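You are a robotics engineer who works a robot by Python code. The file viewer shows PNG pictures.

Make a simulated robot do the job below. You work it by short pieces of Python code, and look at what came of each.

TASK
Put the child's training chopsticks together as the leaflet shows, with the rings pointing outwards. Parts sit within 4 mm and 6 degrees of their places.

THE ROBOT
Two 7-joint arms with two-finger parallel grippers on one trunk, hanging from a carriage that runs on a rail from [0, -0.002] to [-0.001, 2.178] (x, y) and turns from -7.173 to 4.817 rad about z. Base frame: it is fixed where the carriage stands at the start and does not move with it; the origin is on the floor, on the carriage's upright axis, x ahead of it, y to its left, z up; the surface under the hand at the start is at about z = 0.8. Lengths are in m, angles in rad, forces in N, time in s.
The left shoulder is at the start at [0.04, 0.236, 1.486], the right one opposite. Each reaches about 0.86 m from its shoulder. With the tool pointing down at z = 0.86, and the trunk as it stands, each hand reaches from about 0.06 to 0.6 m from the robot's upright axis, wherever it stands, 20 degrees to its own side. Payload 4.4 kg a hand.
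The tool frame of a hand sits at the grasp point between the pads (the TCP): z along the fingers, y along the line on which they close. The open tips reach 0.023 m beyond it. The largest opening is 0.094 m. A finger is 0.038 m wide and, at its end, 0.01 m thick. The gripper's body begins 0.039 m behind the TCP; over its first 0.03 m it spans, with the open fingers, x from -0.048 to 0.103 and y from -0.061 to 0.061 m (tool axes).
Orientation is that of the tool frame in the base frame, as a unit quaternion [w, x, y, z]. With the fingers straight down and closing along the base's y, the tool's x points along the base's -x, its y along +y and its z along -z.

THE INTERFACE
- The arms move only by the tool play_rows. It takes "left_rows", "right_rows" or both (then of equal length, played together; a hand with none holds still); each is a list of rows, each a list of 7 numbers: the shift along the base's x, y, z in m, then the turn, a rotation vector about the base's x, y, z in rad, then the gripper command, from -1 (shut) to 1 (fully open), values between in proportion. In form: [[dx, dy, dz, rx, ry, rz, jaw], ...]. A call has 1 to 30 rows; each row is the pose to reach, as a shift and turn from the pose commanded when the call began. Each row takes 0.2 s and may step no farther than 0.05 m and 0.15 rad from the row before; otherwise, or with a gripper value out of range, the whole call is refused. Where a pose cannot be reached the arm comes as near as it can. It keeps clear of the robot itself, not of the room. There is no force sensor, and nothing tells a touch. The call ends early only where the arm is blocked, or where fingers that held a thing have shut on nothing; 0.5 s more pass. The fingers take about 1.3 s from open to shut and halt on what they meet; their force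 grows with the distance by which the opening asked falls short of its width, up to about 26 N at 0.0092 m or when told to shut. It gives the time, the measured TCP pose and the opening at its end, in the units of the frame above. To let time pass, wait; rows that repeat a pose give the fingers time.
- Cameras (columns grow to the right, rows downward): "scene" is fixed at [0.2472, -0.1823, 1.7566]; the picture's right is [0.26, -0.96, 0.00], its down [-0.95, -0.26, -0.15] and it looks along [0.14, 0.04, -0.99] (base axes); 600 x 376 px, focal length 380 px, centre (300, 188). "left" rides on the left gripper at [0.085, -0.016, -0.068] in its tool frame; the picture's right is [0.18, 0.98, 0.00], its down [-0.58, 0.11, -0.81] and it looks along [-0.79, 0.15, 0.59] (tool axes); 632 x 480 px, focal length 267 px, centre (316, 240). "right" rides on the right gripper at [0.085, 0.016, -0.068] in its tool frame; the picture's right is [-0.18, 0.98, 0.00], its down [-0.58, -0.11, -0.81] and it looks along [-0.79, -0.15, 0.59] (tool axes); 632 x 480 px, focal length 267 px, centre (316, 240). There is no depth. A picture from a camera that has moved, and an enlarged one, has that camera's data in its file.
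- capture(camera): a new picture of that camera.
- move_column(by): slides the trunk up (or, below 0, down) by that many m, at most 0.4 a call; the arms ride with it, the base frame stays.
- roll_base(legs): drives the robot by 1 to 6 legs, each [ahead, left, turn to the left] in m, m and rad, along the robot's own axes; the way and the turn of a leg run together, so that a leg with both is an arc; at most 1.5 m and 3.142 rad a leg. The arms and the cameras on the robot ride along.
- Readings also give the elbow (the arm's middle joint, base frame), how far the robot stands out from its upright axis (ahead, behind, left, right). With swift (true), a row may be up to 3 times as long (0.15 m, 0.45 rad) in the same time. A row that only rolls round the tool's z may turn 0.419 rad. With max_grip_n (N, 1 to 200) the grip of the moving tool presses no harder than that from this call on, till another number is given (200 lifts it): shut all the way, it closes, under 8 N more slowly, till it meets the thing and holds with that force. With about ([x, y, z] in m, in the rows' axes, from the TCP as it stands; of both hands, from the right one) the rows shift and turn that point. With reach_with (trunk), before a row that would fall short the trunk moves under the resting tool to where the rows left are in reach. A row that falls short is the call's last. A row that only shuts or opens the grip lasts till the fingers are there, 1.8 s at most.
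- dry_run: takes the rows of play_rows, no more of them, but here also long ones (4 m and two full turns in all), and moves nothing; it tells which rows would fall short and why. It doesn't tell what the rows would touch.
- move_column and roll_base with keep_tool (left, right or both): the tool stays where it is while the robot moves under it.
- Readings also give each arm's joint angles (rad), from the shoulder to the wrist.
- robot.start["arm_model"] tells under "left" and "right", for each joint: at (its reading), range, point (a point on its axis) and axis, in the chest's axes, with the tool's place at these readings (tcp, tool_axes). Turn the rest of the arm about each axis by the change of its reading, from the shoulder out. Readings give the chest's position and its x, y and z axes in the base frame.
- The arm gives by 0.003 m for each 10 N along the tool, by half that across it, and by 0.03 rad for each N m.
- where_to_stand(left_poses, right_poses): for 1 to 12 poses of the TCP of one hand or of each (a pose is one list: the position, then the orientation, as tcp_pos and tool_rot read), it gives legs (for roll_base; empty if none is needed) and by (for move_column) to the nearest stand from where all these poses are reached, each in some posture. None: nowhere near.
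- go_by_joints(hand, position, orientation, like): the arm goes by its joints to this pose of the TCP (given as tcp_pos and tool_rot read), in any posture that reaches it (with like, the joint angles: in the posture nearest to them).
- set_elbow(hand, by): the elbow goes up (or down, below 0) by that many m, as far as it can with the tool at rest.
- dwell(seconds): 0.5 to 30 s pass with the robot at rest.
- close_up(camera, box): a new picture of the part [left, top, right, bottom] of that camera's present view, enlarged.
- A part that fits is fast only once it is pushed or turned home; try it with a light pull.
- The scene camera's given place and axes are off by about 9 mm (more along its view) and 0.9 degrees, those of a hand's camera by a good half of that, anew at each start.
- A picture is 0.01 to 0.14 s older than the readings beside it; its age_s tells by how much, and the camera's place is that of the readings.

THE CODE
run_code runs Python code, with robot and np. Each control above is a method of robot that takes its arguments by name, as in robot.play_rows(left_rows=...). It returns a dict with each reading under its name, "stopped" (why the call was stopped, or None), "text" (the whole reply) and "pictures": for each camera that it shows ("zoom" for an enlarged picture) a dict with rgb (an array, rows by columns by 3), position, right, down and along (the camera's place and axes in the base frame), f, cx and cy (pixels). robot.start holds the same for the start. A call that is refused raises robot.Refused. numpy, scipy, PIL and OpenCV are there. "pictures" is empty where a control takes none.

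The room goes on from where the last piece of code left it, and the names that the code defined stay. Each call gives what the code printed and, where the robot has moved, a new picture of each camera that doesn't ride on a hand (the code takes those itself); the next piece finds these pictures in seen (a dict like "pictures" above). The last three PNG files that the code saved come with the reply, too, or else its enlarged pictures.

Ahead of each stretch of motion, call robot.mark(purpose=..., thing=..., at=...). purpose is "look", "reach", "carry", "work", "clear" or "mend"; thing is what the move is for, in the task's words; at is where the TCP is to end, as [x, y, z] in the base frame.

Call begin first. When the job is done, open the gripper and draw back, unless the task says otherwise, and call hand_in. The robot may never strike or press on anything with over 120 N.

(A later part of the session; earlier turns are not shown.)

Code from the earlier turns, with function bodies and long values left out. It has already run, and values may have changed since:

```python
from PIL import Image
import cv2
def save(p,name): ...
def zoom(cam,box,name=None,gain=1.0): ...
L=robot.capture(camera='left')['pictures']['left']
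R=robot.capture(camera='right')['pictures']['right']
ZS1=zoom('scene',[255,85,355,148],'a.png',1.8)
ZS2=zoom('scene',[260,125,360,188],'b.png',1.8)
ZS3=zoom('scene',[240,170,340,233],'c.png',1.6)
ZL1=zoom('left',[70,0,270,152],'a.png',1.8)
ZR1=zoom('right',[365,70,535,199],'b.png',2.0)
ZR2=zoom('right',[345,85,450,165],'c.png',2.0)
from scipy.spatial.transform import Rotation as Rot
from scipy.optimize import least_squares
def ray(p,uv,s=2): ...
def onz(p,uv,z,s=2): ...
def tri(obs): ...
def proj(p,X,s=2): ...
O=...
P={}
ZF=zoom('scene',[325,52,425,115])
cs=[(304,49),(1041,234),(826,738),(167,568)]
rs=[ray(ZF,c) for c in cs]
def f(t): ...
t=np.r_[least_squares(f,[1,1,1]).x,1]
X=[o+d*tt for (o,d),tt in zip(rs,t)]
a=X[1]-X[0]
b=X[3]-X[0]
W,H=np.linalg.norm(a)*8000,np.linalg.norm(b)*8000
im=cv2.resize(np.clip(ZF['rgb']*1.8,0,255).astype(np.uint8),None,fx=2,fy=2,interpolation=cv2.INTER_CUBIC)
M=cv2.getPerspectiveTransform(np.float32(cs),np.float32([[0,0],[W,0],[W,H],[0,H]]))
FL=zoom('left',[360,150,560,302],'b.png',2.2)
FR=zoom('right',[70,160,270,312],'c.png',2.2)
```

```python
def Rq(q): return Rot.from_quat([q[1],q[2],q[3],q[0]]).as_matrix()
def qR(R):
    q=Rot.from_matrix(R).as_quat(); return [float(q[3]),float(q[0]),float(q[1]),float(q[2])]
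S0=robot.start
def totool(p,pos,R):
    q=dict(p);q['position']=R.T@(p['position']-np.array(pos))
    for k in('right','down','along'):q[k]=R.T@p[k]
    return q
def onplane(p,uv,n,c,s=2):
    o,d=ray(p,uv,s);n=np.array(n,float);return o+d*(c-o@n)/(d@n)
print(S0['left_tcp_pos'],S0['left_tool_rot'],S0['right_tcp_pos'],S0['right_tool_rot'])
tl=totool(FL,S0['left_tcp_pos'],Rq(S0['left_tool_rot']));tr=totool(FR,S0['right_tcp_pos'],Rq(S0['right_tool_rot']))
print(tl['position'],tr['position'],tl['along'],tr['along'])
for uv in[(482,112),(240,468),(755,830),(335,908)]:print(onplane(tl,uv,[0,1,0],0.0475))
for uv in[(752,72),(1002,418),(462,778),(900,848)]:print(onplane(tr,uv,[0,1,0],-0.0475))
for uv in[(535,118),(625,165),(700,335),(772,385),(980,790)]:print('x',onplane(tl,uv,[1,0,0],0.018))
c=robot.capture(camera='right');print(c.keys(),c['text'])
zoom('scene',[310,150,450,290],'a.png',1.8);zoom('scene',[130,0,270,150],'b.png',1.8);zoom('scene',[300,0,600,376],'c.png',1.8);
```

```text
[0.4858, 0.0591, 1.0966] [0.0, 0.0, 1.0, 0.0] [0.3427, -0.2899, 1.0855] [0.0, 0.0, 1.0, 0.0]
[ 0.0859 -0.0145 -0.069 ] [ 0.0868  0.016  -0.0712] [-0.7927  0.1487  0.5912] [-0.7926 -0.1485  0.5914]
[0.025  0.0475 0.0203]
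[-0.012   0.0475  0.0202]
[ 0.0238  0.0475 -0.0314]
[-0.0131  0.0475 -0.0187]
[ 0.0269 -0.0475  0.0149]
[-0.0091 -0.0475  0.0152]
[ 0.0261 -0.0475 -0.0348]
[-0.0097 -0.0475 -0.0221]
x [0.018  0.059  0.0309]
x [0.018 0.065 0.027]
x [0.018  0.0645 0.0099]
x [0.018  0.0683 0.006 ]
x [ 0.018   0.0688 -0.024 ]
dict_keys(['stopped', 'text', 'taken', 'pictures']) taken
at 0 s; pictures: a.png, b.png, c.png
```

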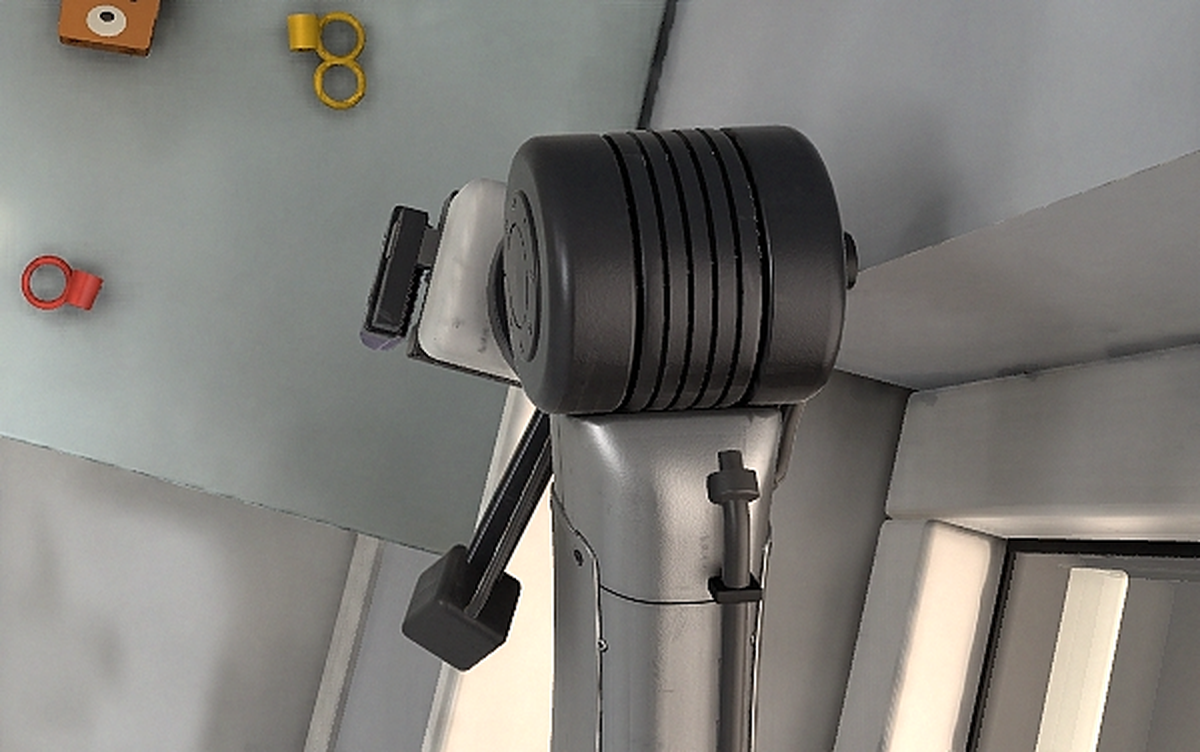

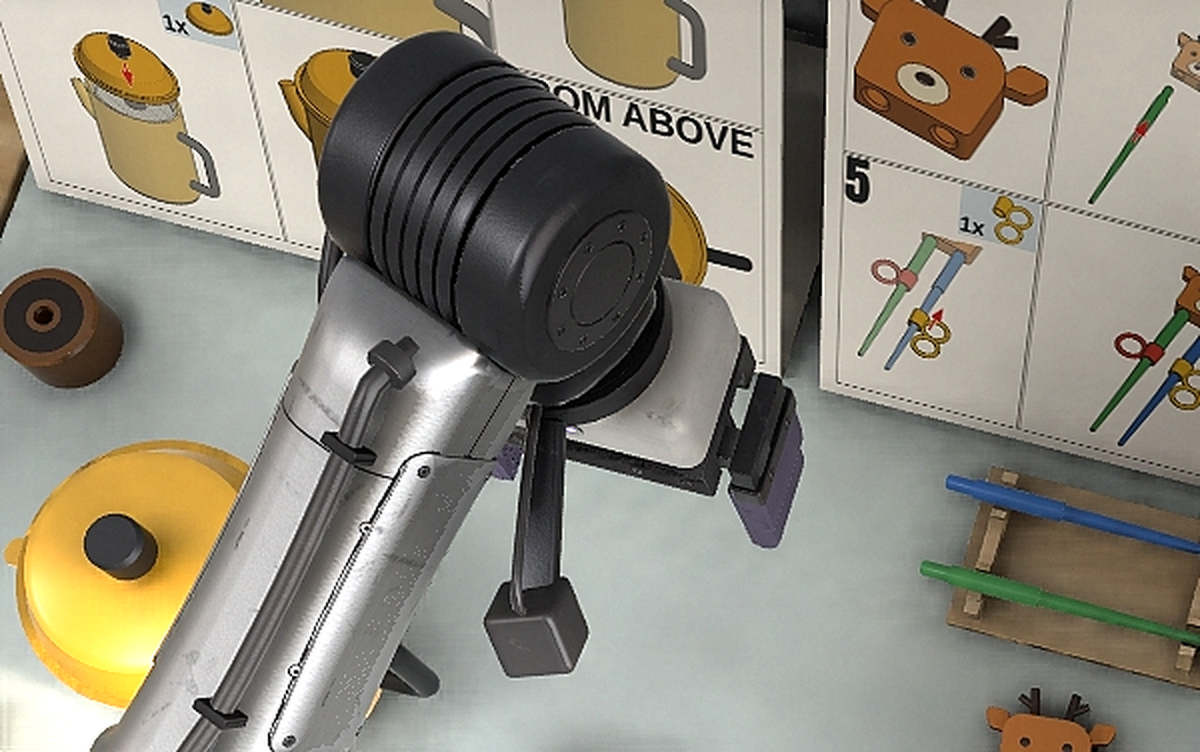

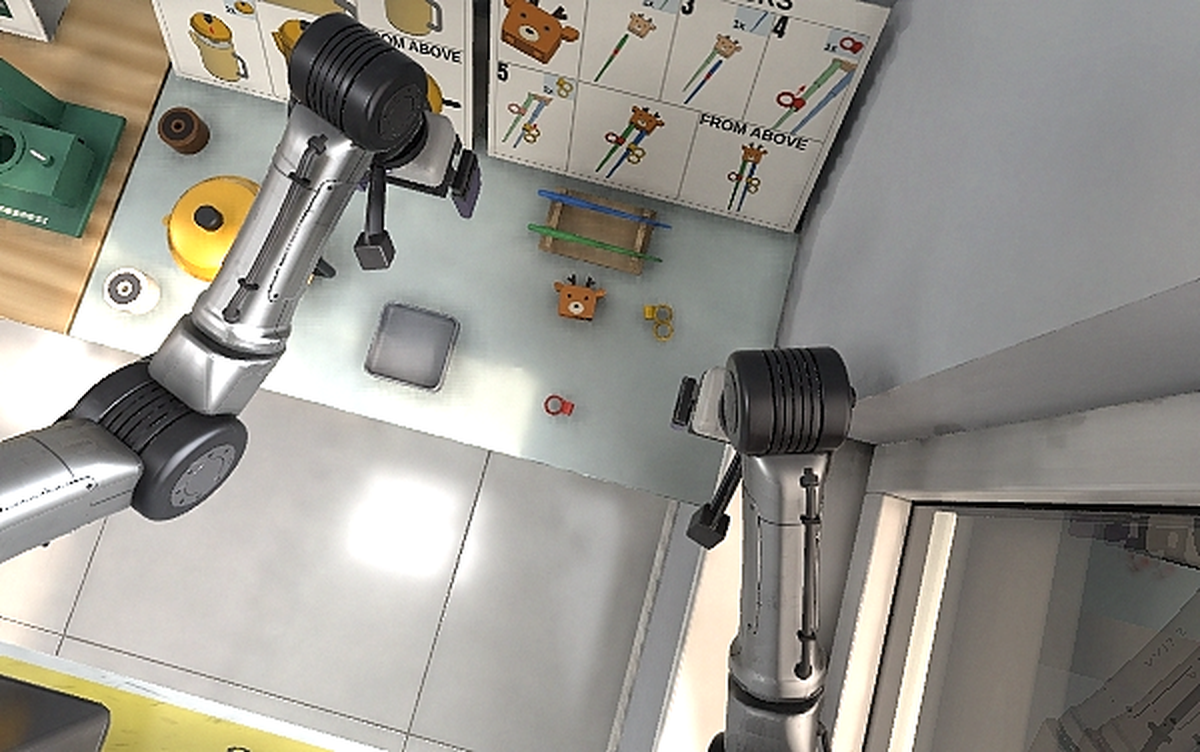

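```python
ZA=zoom('scene',[0,0,600,376])
for n,uv,z in [('tableR1',(800,240),.8),('tableR2',(778,340),.8),('tablefront',(490,451),.8),('tablefront',(690,501),.8),('leafL',(488,155),.8),('leafR',(795,232),.8),('tray',(385,303),.82),('tray',(460,317),.82),('tray',(440,391),.82),('tray',(364,370),.82),('potknob',(208,217),.95),('pothandle',(330,272),.88),('recess',(860,405),1.0),('recess',(1200,275),1.4)]:
    print(n,onz(ZA,uv,z))
for uv in [(305,172),(310,205),(265,0),(225,157),(245,175),(122,170)]:
    o,d=ray(R,uv,1);print(uv,d,onz(R,uv,0.8,1),onz(R,uv,0.9,1))
Image.fromarray(np.clip(R['rgb']*2.0,0,255).astype(np.uint8)).resize((1264,960),Image.LANCZOS).save('a.png')
d=robot.dry_run(right_rows=[[0.2,0.23,-0.25,0,0,1.57,0]]);print(d)
```

```text
tableR1 [ 0.6283 -0.3492  0.8   ]
tableR2 [ 0.4911 -0.3521  0.8   ]
tablefront [ 0.2578 -0.0364  0.8   ]
tablefront [ 0.264  -0.2936  0.8   ]
leafL [0.6335 0.0778 0.8   ]
leafR [ 0.6372 -0.3405  0.8   ]
tray [0.4014 0.1416 0.82  ]
tray [0.409  0.0449 0.82  ]
tray [0.3124 0.0416 0.82  ]
tray [0.3127 0.1408 0.82  ]
potknob [0.4215 0.3155 0.95  ]
pothandle [0.4104 0.1955 0.88  ]
recess [ 0.3972 -0.411   1.    ]
recess [ 0.4231 -0.4353  1.4   ]
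(305, 172) [ 0.6165 -0.1564 -0.7717] [ 0.5409 -0.3462  0.8   ] [ 0.461  -0.3259  0.9   ]
(310, 205) [ 0.7059 -0.1551 -0.6911] [ 0.6202 -0.3539  0.8   ] [ 0.5181 -0.3315  0.9   ]
(265, 0) [ 0.1722 -0.1762 -0.9692] [ 0.3193 -0.3387  0.8   ] [ 0.3015 -0.3206  0.9   ]
(225, 157) [ 0.4983 -0.4089 -0.7645] [ 0.4884 -0.4647  0.8   ] [ 0.4232 -0.4112  0.9   ]
(245, 175) [ 0.5662 -0.3612 -0.741 ] [ 0.5285 -0.4478  0.8   ] [ 0.452 -0.399  0.9  ]
(122, 170) [ 0.4005 -0.6608 -0.6348] [ 0.4809 -0.6452  0.8   ] [ 0.4179 -0.5411  0.9   ]
{'stopped': None, 'text': 'right hand would fall short: row 1 (row 1: the arm is stretched; short by 0.021 m and 0.087 rad; the last pose is in reach with the trunk moved by -0.15 m; with reach_with the robot looks for a place from which the rows are in reach)', 'right hand would fall short': 'row 1 (row 1: the arm is stretched; short by 0.021 m and 0.087 rad; the last pose is in reach with the trunk moved by -0.15 m; with reach_with the robot looks for a place from which the rows are in reach)', 'pictures': {}}
at 0 s; pictures: scene, a.png
```

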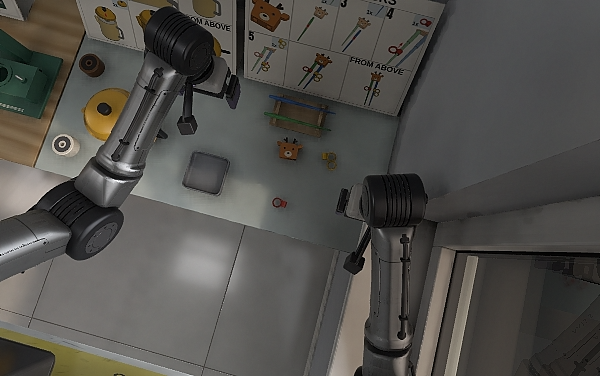

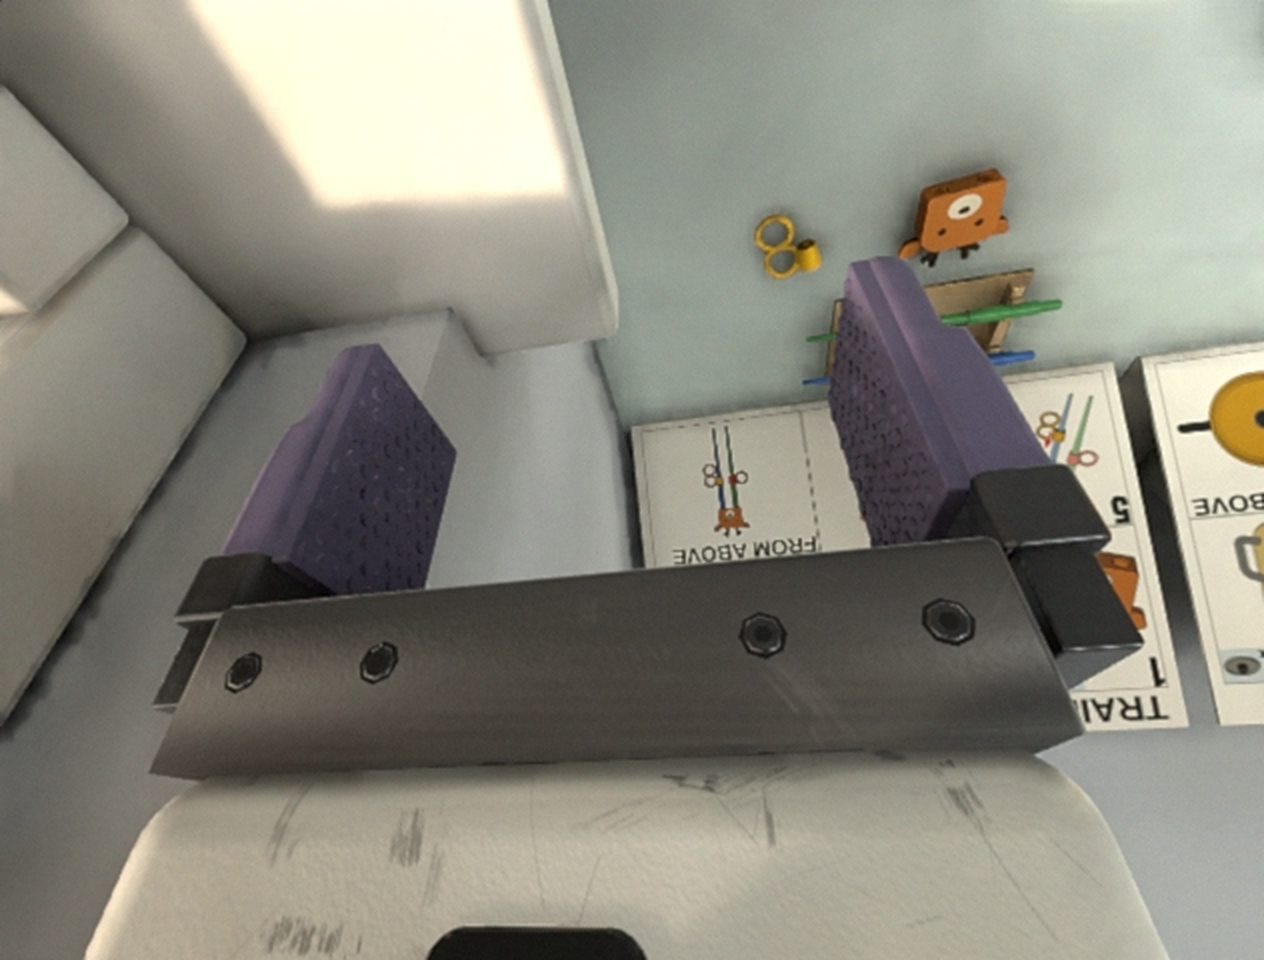

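```python
def unit(v): v=np.array(v,float);return v/np.linalg.norm(v)
def Rv(v): return Rot.from_rotvec(np.array(v,float)).as_matrix()
def Rz(deg): return Rv([0,0,np.radians(deg)])
def Ry(deg): return Rv([0,np.radians(deg),0])
def Rx(deg): return Rv([np.radians(deg),0,0])
def rv(R): return Rot.from_matrix(R).as_rotvec()
RD=np.diag([-1.,1,-1]);EZ=np.array([0,0,1.])
AM=S0['arm_model']
def fk(h,q):
    m=AM[h];Rm=np.eye(3);t=np.zeros(3);pts=[]
    for i in range(7):
        p=np.array(m['point'][i]);pts.append(Rm@p+t)
        Ri=Rv(unit(m['axis'][i])*(q[i]-m['at'][i]))
        t=t+Rm@(p-Ri@p);Rm=Rm@Ri
    return Rm@np.array(m['tcp'])+t,Rm@np.array(m['tool_axes']).T,np.array(pts)
CMD={'left':[np.array([0.4847,0.0587,1.097]),RD.copy(),1.0],'right':[np.array([0.3422,-0.2905,1.0865]),RD.copy(),1.0]}
def row(h,p,R,j): return [float(x) for x in np.r_[p-CMD[h][0],rv(R@CMD[h][1].T),j]]
H=np.array([0.38,0.03,0.93]);a=np.array([0,-1.,0]);g=np.cross(a,EZ)
for th in (15,22,30):
  RL=Rz(-90)@RD@Ry(-th);cor=RL@np.array([0.019,0,0.023]);pL=H-0.021*a-0.0065*EZ-cor
  for nm,side,psi in(('red ringside',1,0),('red sleeveside',1,179),('yel sleeveside',-1,0)):
    out=[]
    Rr=Rv(a*np.radians(10)*(-side))
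    def pr(s): return H+s*a+side*0.013*g+Rr@(side*0.027*g+0.017*EZ)
    RR=Rr@Rz(psi)@RD
    ss=[0.2,0.12,0.1,0.09,0.08,0.07,0.06,0.05,0.04,0.03,0.02]
    lr=[row('left',pL+[0,0.05,0.03],RL,0)]+[row('left',pL,RL,0)]*len(ss)
    rr=[row('right',pr(0.22),Rz(psi/2)@RD,-0.4)]+[row('right',pr(s),RR,-0.4) for s in ss]
    d=robot.dry_run(left_rows=lr,right_rows=rr);print(th,nm,RL[:,2],RR[:,2],d['text'][:420])
zoom('scene',[330,190,480,284],'a.png',1.8);
```

```text
15 red ringside [ 0.     -0.2588 -0.9659] [-0.1736  0.     -0.9848] right hand would fall short: row 11, 12 (row 11: the arm would meet the other arm; short by 0.008 m and 0.0 rad; another posture of the arm reaches the last pose; with reach_with the robot looks for a place from which the rows are in reach)
15 red sleeveside [ 0.     -0.2588 -0.9659] [-0.1736  0.     -0.9848] right hand would fall short: row 11, 12 (row 11: the arm would meet the other arm; short by 0.007 m and 0.0 rad; another posture of the arm reaches the last pose; with reach_with the robot looks for a place from which the rows are in reach)
15 yel sleeveside [ 0.     -0.2588 -0.9659] [ 0.1736  0.     -0.9848] right hand would fall short: row 11, 12 (row 11: the arm would meet the other arm; short by 0.008 m and 0.0 rad; another posture of the arm reaches the last pose; with reach_with the robot looks for a place from which the rows are in reach)
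22 red ringside [ 0.     -0.3746 -0.9272] [-0.1736  0.     -0.9848] right hand would fall short: row 12 (row 12: the arm would meet the other arm; short by 0.006 m and 0.0 rad; another posture of the arm reaches the last pose; with reach_with the robot looks for a place from which the rows are in reach)
22 red sleeveside [ 0.     -0.3746 -0.9272] [-0.1736  0.     -0.9848] right hand would fall short: row 12 (row 12: the arm would meet the other arm; short by 0.006 m and 0.0 rad; another posture of the arm reaches the last pose; with reach_with the robot looks for a place from which the rows are in reach)
22 yel sleeveside [ 0.     -0.3746 -0.9272] [ 0.1736  0.     -0.9848] right hand would fall short: row 12 (row 12: the arm would meet the other arm; short by 0.006 m and 0.0 rad; another posture of the arm reaches the last pose; with reach_with the robot looks for a place from which the rows are in reach)
30 red ringside [ 0.    -0.5   -0.866] [-0.1736  0.     -0.9848] every row is in reach
30 red sleeveside [ 0.    -0.5   -0.866] [-0.1736  0.     -0.9848] every row is in reach
30 yel sleeveside [ 0.    -0.5   -0.866] [ 0.1736  0.     -0.9848] every row is in reach
at 0 s; pictures: scene, a.png
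```

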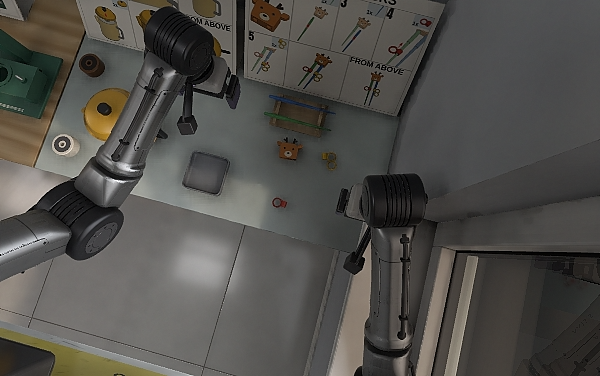

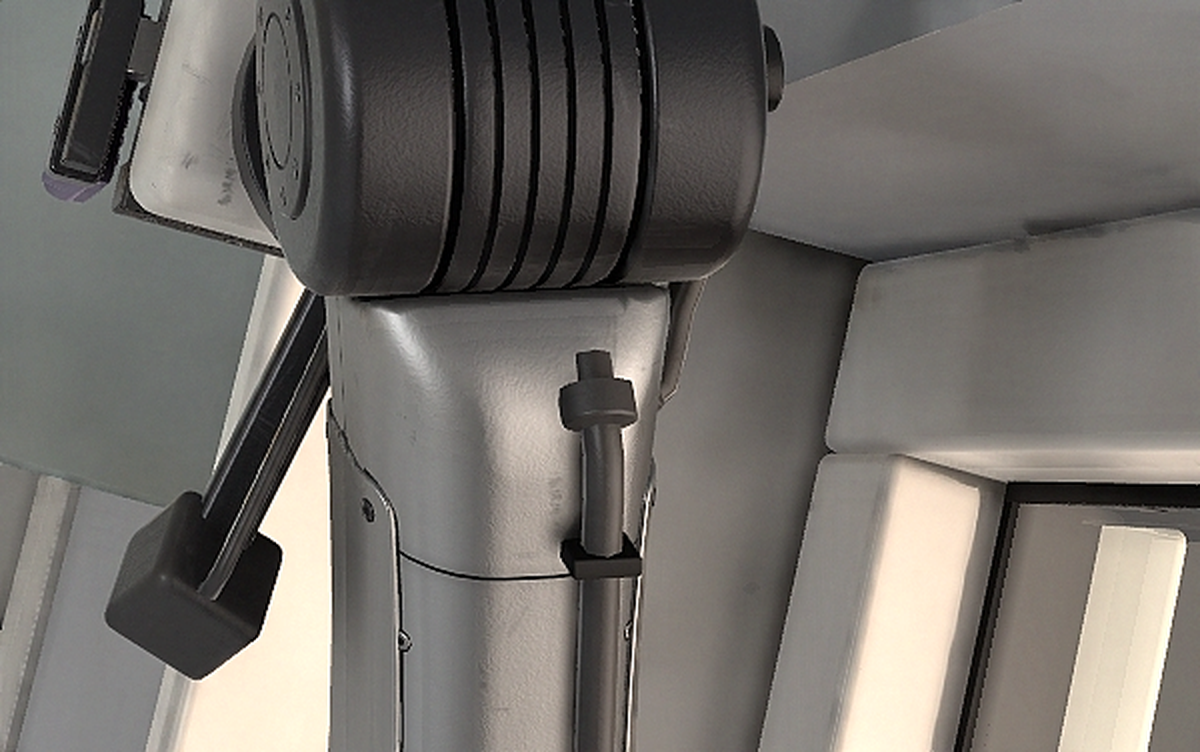

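```python
ZW=zoom('scene',[330,190,480,284])
print(tri([(ZW,(868,262)),(R,(245,342))]),tri([(ZW,(828,452)),(R,(128,220))]))
for z in (0.95,1.0): print(onz(ZW,(240,360),z),onz(R,(618,310),z),onz(R,(450,310),z))
FL1=zoom('left',[20,115,260,297],'a.png',2.2);FR1=zoom('right',[380,115,620,297],'b.png',2.2)
Image.fromarray(np.clip(L['rgb']*2.0,0,255).astype(np.uint8)).resize((1264,960),Image.LANCZOS).save('c.png')
```

```text
(array([ 0.3601, -0.4388,  0.9968]), array([0.0031, 0.0031])) (array([ 0.3118, -0.4375,  0.9989]), array([0.0023, 0.0023]))
[ 0.3009 -0.2986  0.95  ] [ 0.4027 -0.308   0.95  ] [ 0.3886 -0.3835  0.95  ]
[ 0.2976 -0.2914  1.    ] [ 0.3672 -0.2997  1.    ] [ 0.3565 -0.357   1.    ]
at 0 s; pictures: a.png, b.png, c.png
```

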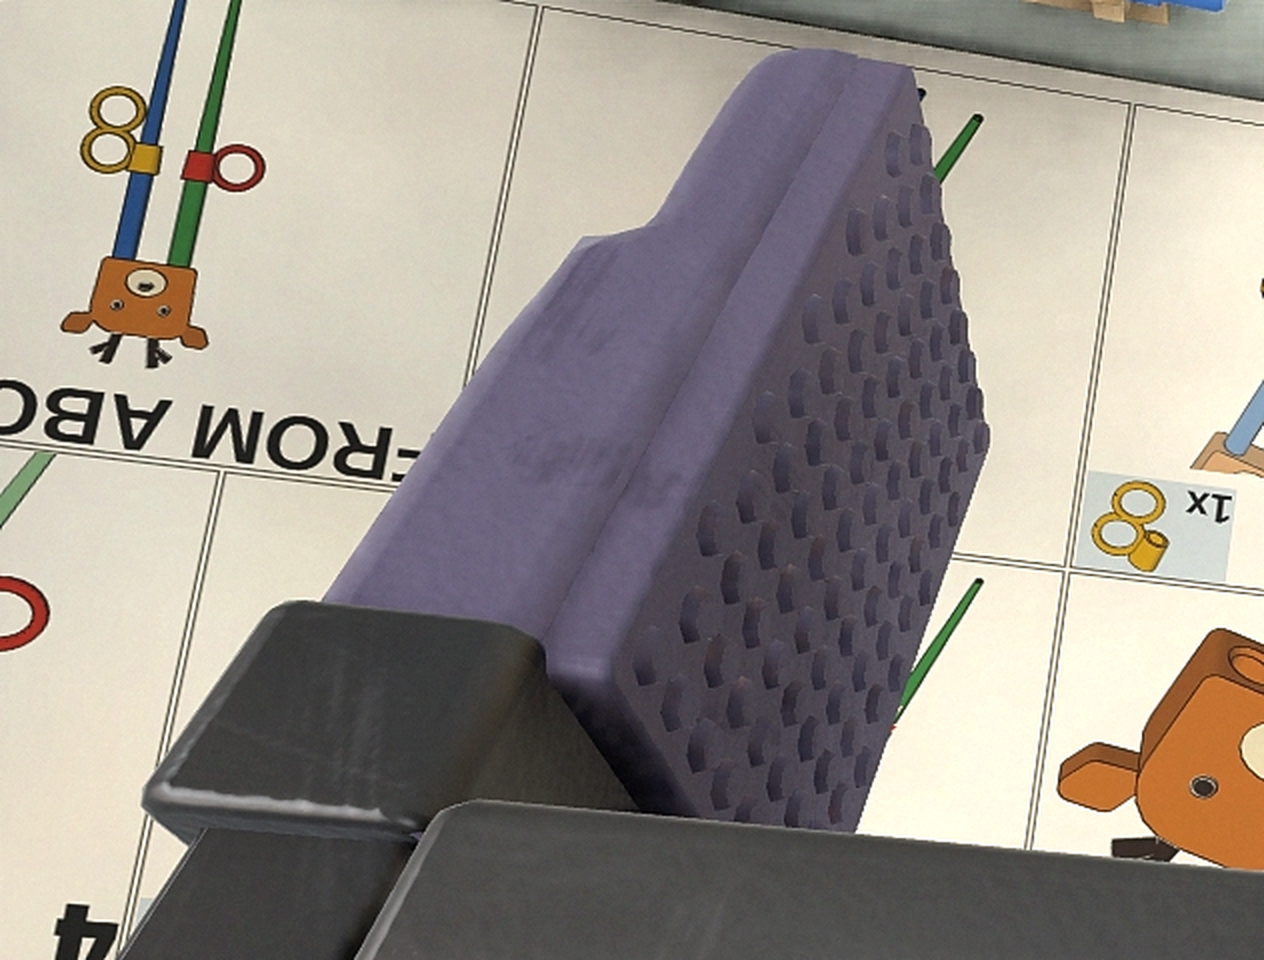

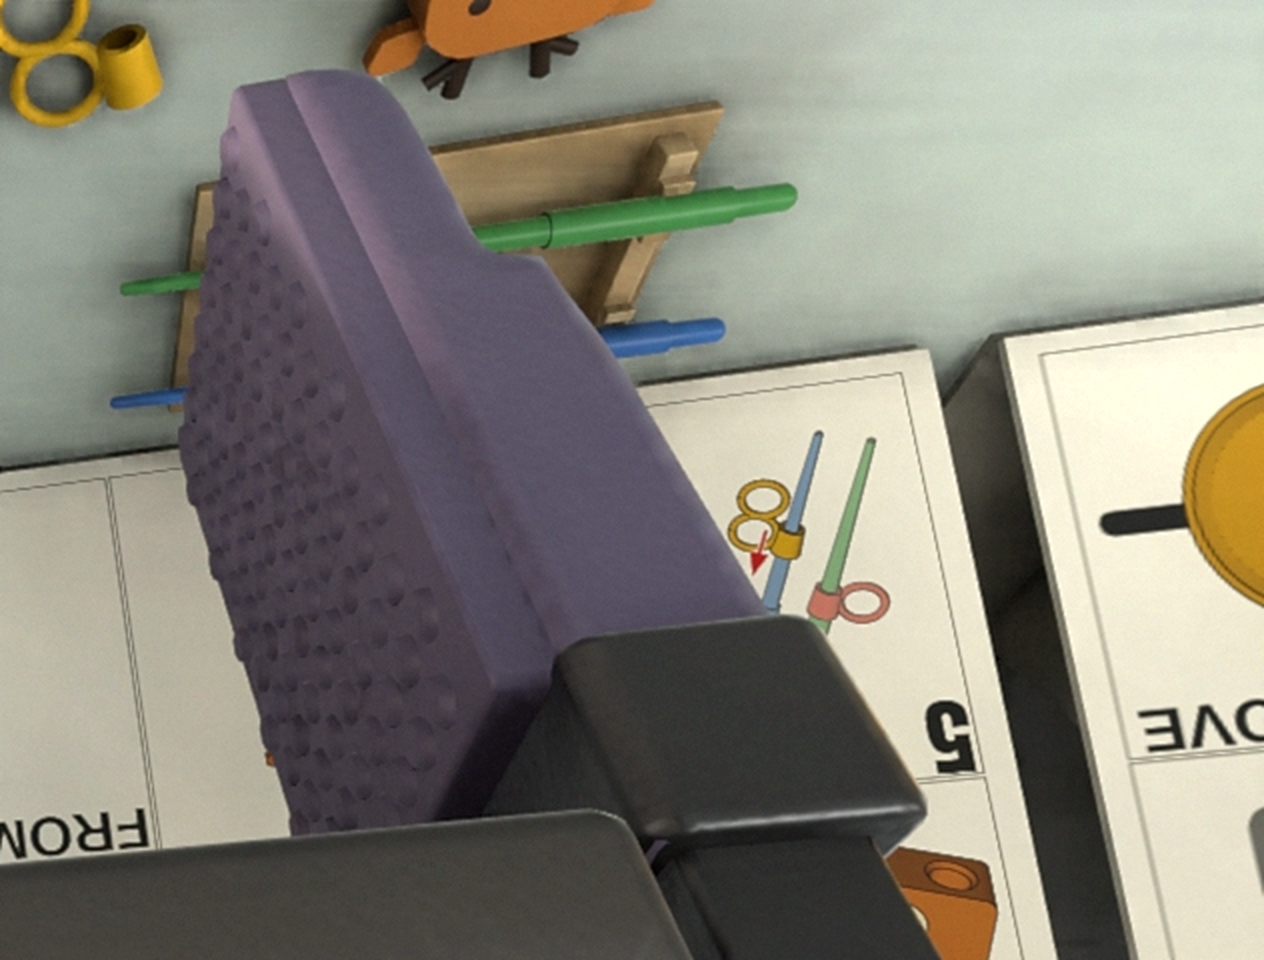

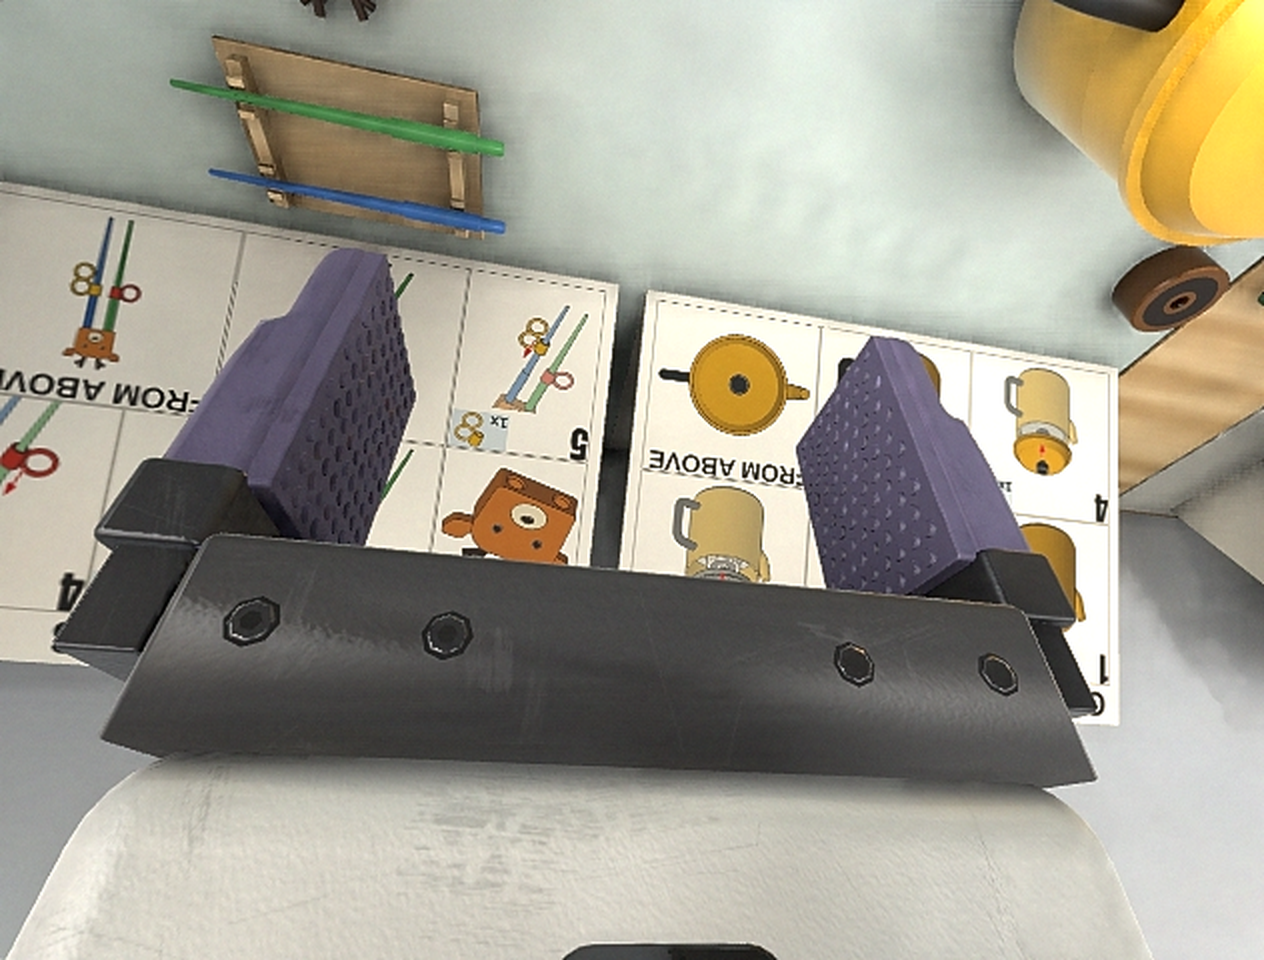

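```python
def ortho(M):
    u,s,vt=np.linalg.svd(M);return u@vt
CN={'scene':(np.array([0.2472,-0.1823,1.7566]),ortho(np.c_[ZS1['right'],ZS1['down'],ZS1['along']])),
'left':(np.array([0.085,-0.016,-0.068]),ortho(np.c_[[0.184,0.983,0],[-0.5812,0.1085,-0.8065],[-0.7927,0.1486,0.5913]])),
'right':(np.array([0.085,0.016,-0.068]),ortho(np.c_[[-0.184,0.983,0],[-0.5812,-0.1085,-0.8065],[-0.7927,-0.1486,0.5913]]))}
CAL={c:np.zeros(6) for c in CN}
POSE={'S':(np.zeros(3),np.eye(3)),'L0':(np.array([0.4849,0.0592,1.0972]),RD),'R0':(np.array([0.3421,-0.2902,1.0868]),RD)}
PE={}
def tag(p,cam,pose): p['cam']=cam;p['pose']=pose;return p
for p in(ZS1,ZS2,ZS3,ZF,ZA,ZW):tag(p,'scene','S')
for p in(ZL1,FL,FL1,L):tag(p,'left','L0')
for p in(ZR1,ZR2,FR,FR1,R):tag(p,'right','R0')
PL0,PR0=L,R
def camtool(c,cal=None):
    e=(cal or CAL)[c];return CN[c][0]+e[:3],CN[c][1]@Rv(e[3:])
def toolpose(k,pe=None):
    t,Rt=POSE[k];e=(PE if pe is None else pe).get(k)
    if e is not None: t=t+e[:3];Rt=Rv(e[3:])@Rt
    return t,Rt
def fix(p,tool=False,cal=None,pe=None):
    c,Rc=camtool(p['cam'],cal)
    if not tool:
        t,Rt=toolpose(p['pose'],pe);c=t+Rt@c;Rc=Rt@Rc
    q=dict(p);q['position']=c;q['right'],q['down'],q['along']=Rc.T;return q
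# gripper features: (pic, uv, name, side, half opening or None)
GO=[(FL,(482,112),'tn',1,.047),(FL,(239,468),'tf',1,.047),(FL,(752,832),'bn',1,.047),
(FL1,(912,66),'tn',-1,.047),(FL1,(991,440),'tf',-1,.047),(FL1,(610,683),'bn',-1,.047),
(FR,(753,72),'tn',-1,.047),(FR,(1003,418),'tf',-1,.047),(FR,(464,775),'bn',-1,.047),
(FR1,(234,88),'tn',1,.047),(FR1,(180,450),'tf',1,.047),(FR1,(493,692),'bn',1,.047),
(L,(251,621),'s1',-1,0),(L,(447,635),'s2',-1,0),(L,(854,664),'s2',1,0),(L,(999,674),'s1',1,0),(L,(101,740),'rc',-1,0),(L,(1098,780),'rc',1,0),
(R,(243,672),'s1',-1,0),(R,(378,662),'s2',-1,0),(R,(763,635),'s2',1,0),(R,(948,622),'s1',1,0),(R,(149,773),'rc',-1,0),(R,(1086,734),'rc',1,0)]
GF={'tn':np.array([.019,.0005,.023]),'tf':np.array([-.019,.0005,.023]),'bn':np.array([.019,.0005,-.028]),'s1':np.array([.028,.04,-.04]),'s2':np.array([.028,.02,-.04]),'rc':np.array([.028,.05,-.05])}
O['leafA']=[(ZS1,(1001,174)),(ZL1,(332,734)),(FR1,(107,478)),(ZF,(165,568))]
O['leafB']=[(ZS1,(342,6)),(ZL1,(1043,850))]
O['sill']=[(ZW,(868,262)),(R,(245,342))]
WT={}
def bundle(verbose=True,extra=None):
    cams=list(CN);pk=[k for k in POSE if k!='S' and any(p['pose']==k for o in O.values() for p,_ in o)];ok=list(O);gk=list(GF)
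    for k in ok: P[k]=tri([(fix(p),uv) for p,uv in O[k]])[0]
    x0=np.r_[np.concatenate([CAL[c] for c in cams]),np.concatenate([PE.get(k,np.zeros(6)) for k in pk]),np.concatenate([P[k] for k in ok]),np.concatenate([GF[k] for k in gk])]
    def un(x):
        i=0;out=[]
        for ks,n in((cams,6),(pk,6),(ok,3),(gk,3)):
            out.append({k:x[i+n*j:i+n*j+n] for j,k in enumerate(ks)});i+=n*len(ks)
        return out
    def res(x,show=False):
        cal,pe,pp,gf=un(x);r=[];cache={}
        def fx(p,tool=False):
            k=(id(p),tool)
            if k not in cache: cache[k]=fix(p,tool,cal,pe)
            return cache[k]
        for c in cams: r+=[cal[c][:3]/(0.009 if c=='scene' else 0.004),cal[c][3:]/(0.012 if c=='scene' else 0.007)]
        for k in pk: r+=[pe[k][:3]/0.0006,pe[k][3:]/0.0015]
        for k in ok:
            for p,uv in O[k]:
                e=proj(fx(p),pp[k])-uv;r.append(e/WT.get(k,2.0))
                if show and np.abs(e).max()>3.5:print('  res',k,p['pose'],e)
        for p,uv,n,s,h in GO:
            X=gf[n]+[0,h,0];X=X*[1,s,1];e=proj(fx(p,True),X)-uv;r.append(e/(3.0 if h else 1.0))
            if show and np.abs(e).max()>3.5:print('  gres',n,s,p['pose'],e)
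        r.append(np.array([(gf['tn'][0]+gf['tf'][0])/2e-4,(gf['tn'][0]-gf['bn'][0])/3e-4,(gf['tn'][0]-.0188)/5e-4,(gf['tn'][2]-gf['tf'][2])/2e-4,(gf['tn'][2]-.0228)/5e-4,(gf['tn'][1]-.0005)/5e-4,(gf['tn'][1]-gf['tf'][1])/3e-4,(gf['tn'][1]-gf['bn'][1])/3e-4,(gf['s1'][0]-gf['s2'][0])/1e-4,(gf['s1'][2]-gf['s2'][2])/1e-4]))
        if extra: r.append(np.array(extra(pp)))
        return np.concatenate(r)
    s=least_squares(res,x0,loss='soft_l1',f_scale=1.5,x_scale=0.001)
    cal,pe,pp,gf=un(s.x);CAL.update(cal);PE.update(pe);P.update(pp);GF.update(gf)
    if verbose:
        res(s.x,True);print('cost',s.cost)
        for d in(cal,pe,pp,gf):
            for k,v in d.items():print(k,v)
def ex(pp): return [(pp['eyeL'][2]-pp['eyeR'][2])/2e-4,(pp['antL'][2]-pp['antR'][2])/3e-4,(pp['gend'][2]-pp['bend'][2])/3e-4,(pp['gtip'][2]-pp['btip'][2])/3e-4,(pp['rackNL'][2]-pp['rackNR'][2])/1e-3,(pp['leafA'][2]-pp['leafB'][2])/3e-4]
for k in('rackNL','rackNR','rackFL','sill','holeL','holeR','yhole'):WT[k]=5
bundle(extra=ex)
```

```text
gres bn 1 L0 [ 4.0913 -5.5296]
  gres tf -1 L0 [-0.8743  3.5102]
  gres bn -1 L0 [-1.845   3.6992]
  gres bn -1 R0 [ 2.5364 -3.7608]
  gres bn 1 R0 [-0.5167  4.3605]
cost 21.292204125906206
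scene [-0.003  -0.0024  0.0098  0.009   0.003   0.004 ]
left [-0.005   0.0031  0.0013 -0.0026 -0.0091 -0.0061]
right [-0.0038  0.0026  0.0003 -0.0016 -0.0019  0.0095]
L0 [ 0.     -0.0001 -0.0002  0.0003  0.0002 -0.0002]
R0 [-0.      0.0001  0.0002  0.0001 -0.0001  0.0004]
gtip [ 0.5572 -0.1866  0.8177]
gend [ 0.556  -0.0063  0.822 ]
btip [ 0.6044 -0.1866  0.8177]
bend [ 0.6045 -0.0063  0.822 ]
gstep [ 0.5562 -0.07    0.8213]
bstep [ 0.6042 -0.0699  0.8215]
gsh [ 0.5558 -0.0219  0.8225]
rackNL [ 0.5369 -0.024   0.8037]
rackNR [ 0.5368 -0.1638  0.8035]
rackFL [ 0.6254 -0.0239  0.8045]
nose [ 0.4708 -0.0949  0.8175]
eyeL [ 0.4817 -0.0827  0.8168]
eyeR [ 0.4839 -0.1047  0.8168]
antL [ 0.5127 -0.0796  0.8086]
antR [ 0.5151 -0.1014  0.8085]
y1 [ 0.4928 -0.205   0.805 ]
y2 [ 0.4718 -0.2108  0.8034]
yhole [ 0.4821 -0.1898  0.8071]
holeL [ 0.4565 -0.0842  0.8113]
holeR [ 0.4591 -0.1099  0.8113]
leafA [ 0.647  -0.1844  0.8115]
leafB [ 0.6468 -0.0331  0.8115]
sill [ 0.369  -0.4482  0.9837]
tn [0.0186 0.0008 0.0228]
tf [-0.0185  0.0008  0.0228]
bn [ 0.0184  0.0006 -0.0292]
s1 [ 0.0261  0.0395 -0.0483]
s2 [ 0.0261  0.0217 -0.0483]
rc [ 0.0256  0.0469 -0.0586]
at 0 s; pictures: none, as the robot has not moved
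```

```python
LAST={}
def show(r):
    LAST.update(r);print(r['text'])
robot.mark(purpose='reach',thing='deer head of the chopsticks',at=[0.471,-0.096,0.831])
r=robot.roll_base(legs=[[-0.023,0.078,np.radians(-33)]],keep_tool='right');show(r)
```

```text
time: 5.3
left_tcp_pos: [0.4375, -0.1342, 1.0967]
left_tool_rot: [0.001, 0.285, 0.959, 0.0]
left_opening: 0.0941
left_joint angles: [0.358, -0.145, -0.346, 1.616, -0.009, -2.0, 0.37]
left_elbow: [0.2595, 0.1187, 1.1548]
right_tcp_pos: [0.3423, -0.2902, 1.085]
right_tool_rot: [0.0, 0.001, 1.0, 0.0]
right_opening: 0.094
right_joint angles: [0.429, 0.183, -0.529, 1.658, 0.386, -1.93, 0.002]
right_elbow: [0.0273, -0.2797, 1.1602]
trunk travel left (down, up): [-0.623, 0.147]
robot x, y, heading: [0.0025, 0.0808, -0.578]
stands out: [0.543, 0.094, 0.299, 0.359]
chest position: [-0.0, 0.0808, 1.4862]
chest axes: [[0.838, -0.5456, 0.0001], [0.5456, 0.838, 0.0002], [-0.0002, -0.0001, 1.0]]
at 5 s; pictures: scene
```

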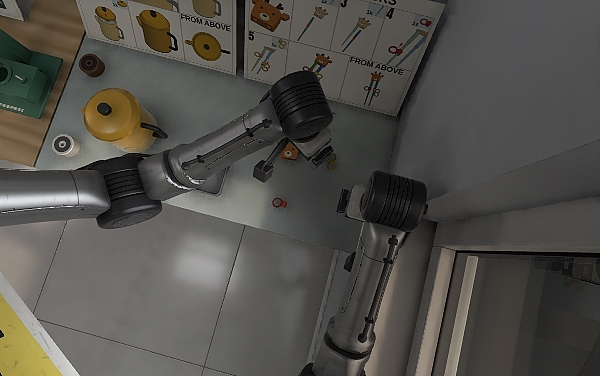

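```python
def meas(h,r=None):
    r=r or LAST
    C=ortho(np.array(r['chest axes']).T);c=np.array(r['chest position'])
    p,Rm,pts=fk(h,r[h+'_joint angles'])
    return c+C@p,C@Rm,c+pts@C.T
def cmp(h):
    p,Rm,pts=meas(h)
    print(h,'cmd',CMD[h][0],'fk-cmd',(p-CMD[h][0])*1e3,'read-cmd',(np.array(LAST[h+'_tcp_pos'])-CMD[h][0])*1e3,'rot fk',rv(Rm@CMD[h][1].T),'rot read',rv(Rq(LAST[h+'_tool_rot'])@CMD[h][1].T))
print(LAST['left_joint angles'],LAST['left_tool_rot'])
p,Rm,_=meas('left');print(p,np.degrees(rv(Rm@RD.T)))
CMD['left'][0]=Rz(-33.07)@np.array([0.4847,0.0579,1.097])+[0,0.0805,0];CMD['left'][1]=Rz(-33.07)@RD
cmp('left');cmp('right')
def picpose(p,h):
    Rt=ortho(np.c_[p['right'],p['down'],p['along']])@CN[h][1].T
    return p['position']-Rt@CN[h][0],Rt
def cap(h,key,name=None,gain=2.0):
    p=robot.capture(camera=h)['pictures'][h];tag(p,h,key)
    if name: Image.fromarray(np.clip(p['rgb']*gain,0,255).astype(np.uint8)).resize((p['rgb'].shape[1]*2,p['rgb'].shape[0]*2),Image.LANCZOS).save(name)
    return p
def look(cam,key,X,w=105,name=None,gain=2.0):
    base={'cam':cam,'pose':key,'f':379.6 if cam=='scene' else 266.6,'cx':300 if cam=='scene' else 316,'cy':188 if cam=='scene' else 240}
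    W,Hh=base['cx']*2,base['cy']*2
    u,v=proj(fix(base),X,1);hh=w*Hh/W
    l=int(np.clip(u-w/2,0,W-w));t=int(np.clip(v-hh/2,0,Hh-hh-0.5))
    return tag(zoom(cam,[l,t,l+w,t+int(round(hh))],name,gain),cam,key)
POSE['L1']=(CMD['left'][0].copy(),CMD['left'][1].copy())
L1=cap('left','L1','a.png');print(picpose(L1,'left'))
L1a=look('left','L1',P['nose']+[0.01,0,0],105,'b.png');L1b=look('left','L1',P['y1'],105,'c.png')
```

```text
[0.358, -0.145, -0.346, 1.616, -0.009, -2.0, 0.37] [0.001, 0.285, 0.959, 0.0]
[ 0.4378 -0.1354  1.0963] [ -0.0445  -0.0394 -33.076 ]
left cmd [ 0.4378 -0.1355  1.097 ] fk-cmd [ 0.0295  0.0862 -0.7433] read-cmd [-0.2747  1.2625 -0.3   ] rot fk [-0.0009 -0.0004 -0.0001] rot read [-0.0006 -0.0019 -0.0006]
right cmd [ 0.3422 -0.2905  1.0865] fk-cmd [-0.2791 -0.6226 -0.8908] read-cmd [ 0.1  0.3 -1.5] rot fk [-0.0004 -0.0011 -0.0028] rot read [ 0.     0.    -0.002]
(array([ 0.4377, -0.1341,  1.0969]), array([[-0.8382,  0.5454,  0.0002],
       [ 0.5454,  0.8382,  0.0003],
       [-0.0001,  0.0003, -1.    ]]))
at 5 s; pictures: a.png, b.png, c.png
```

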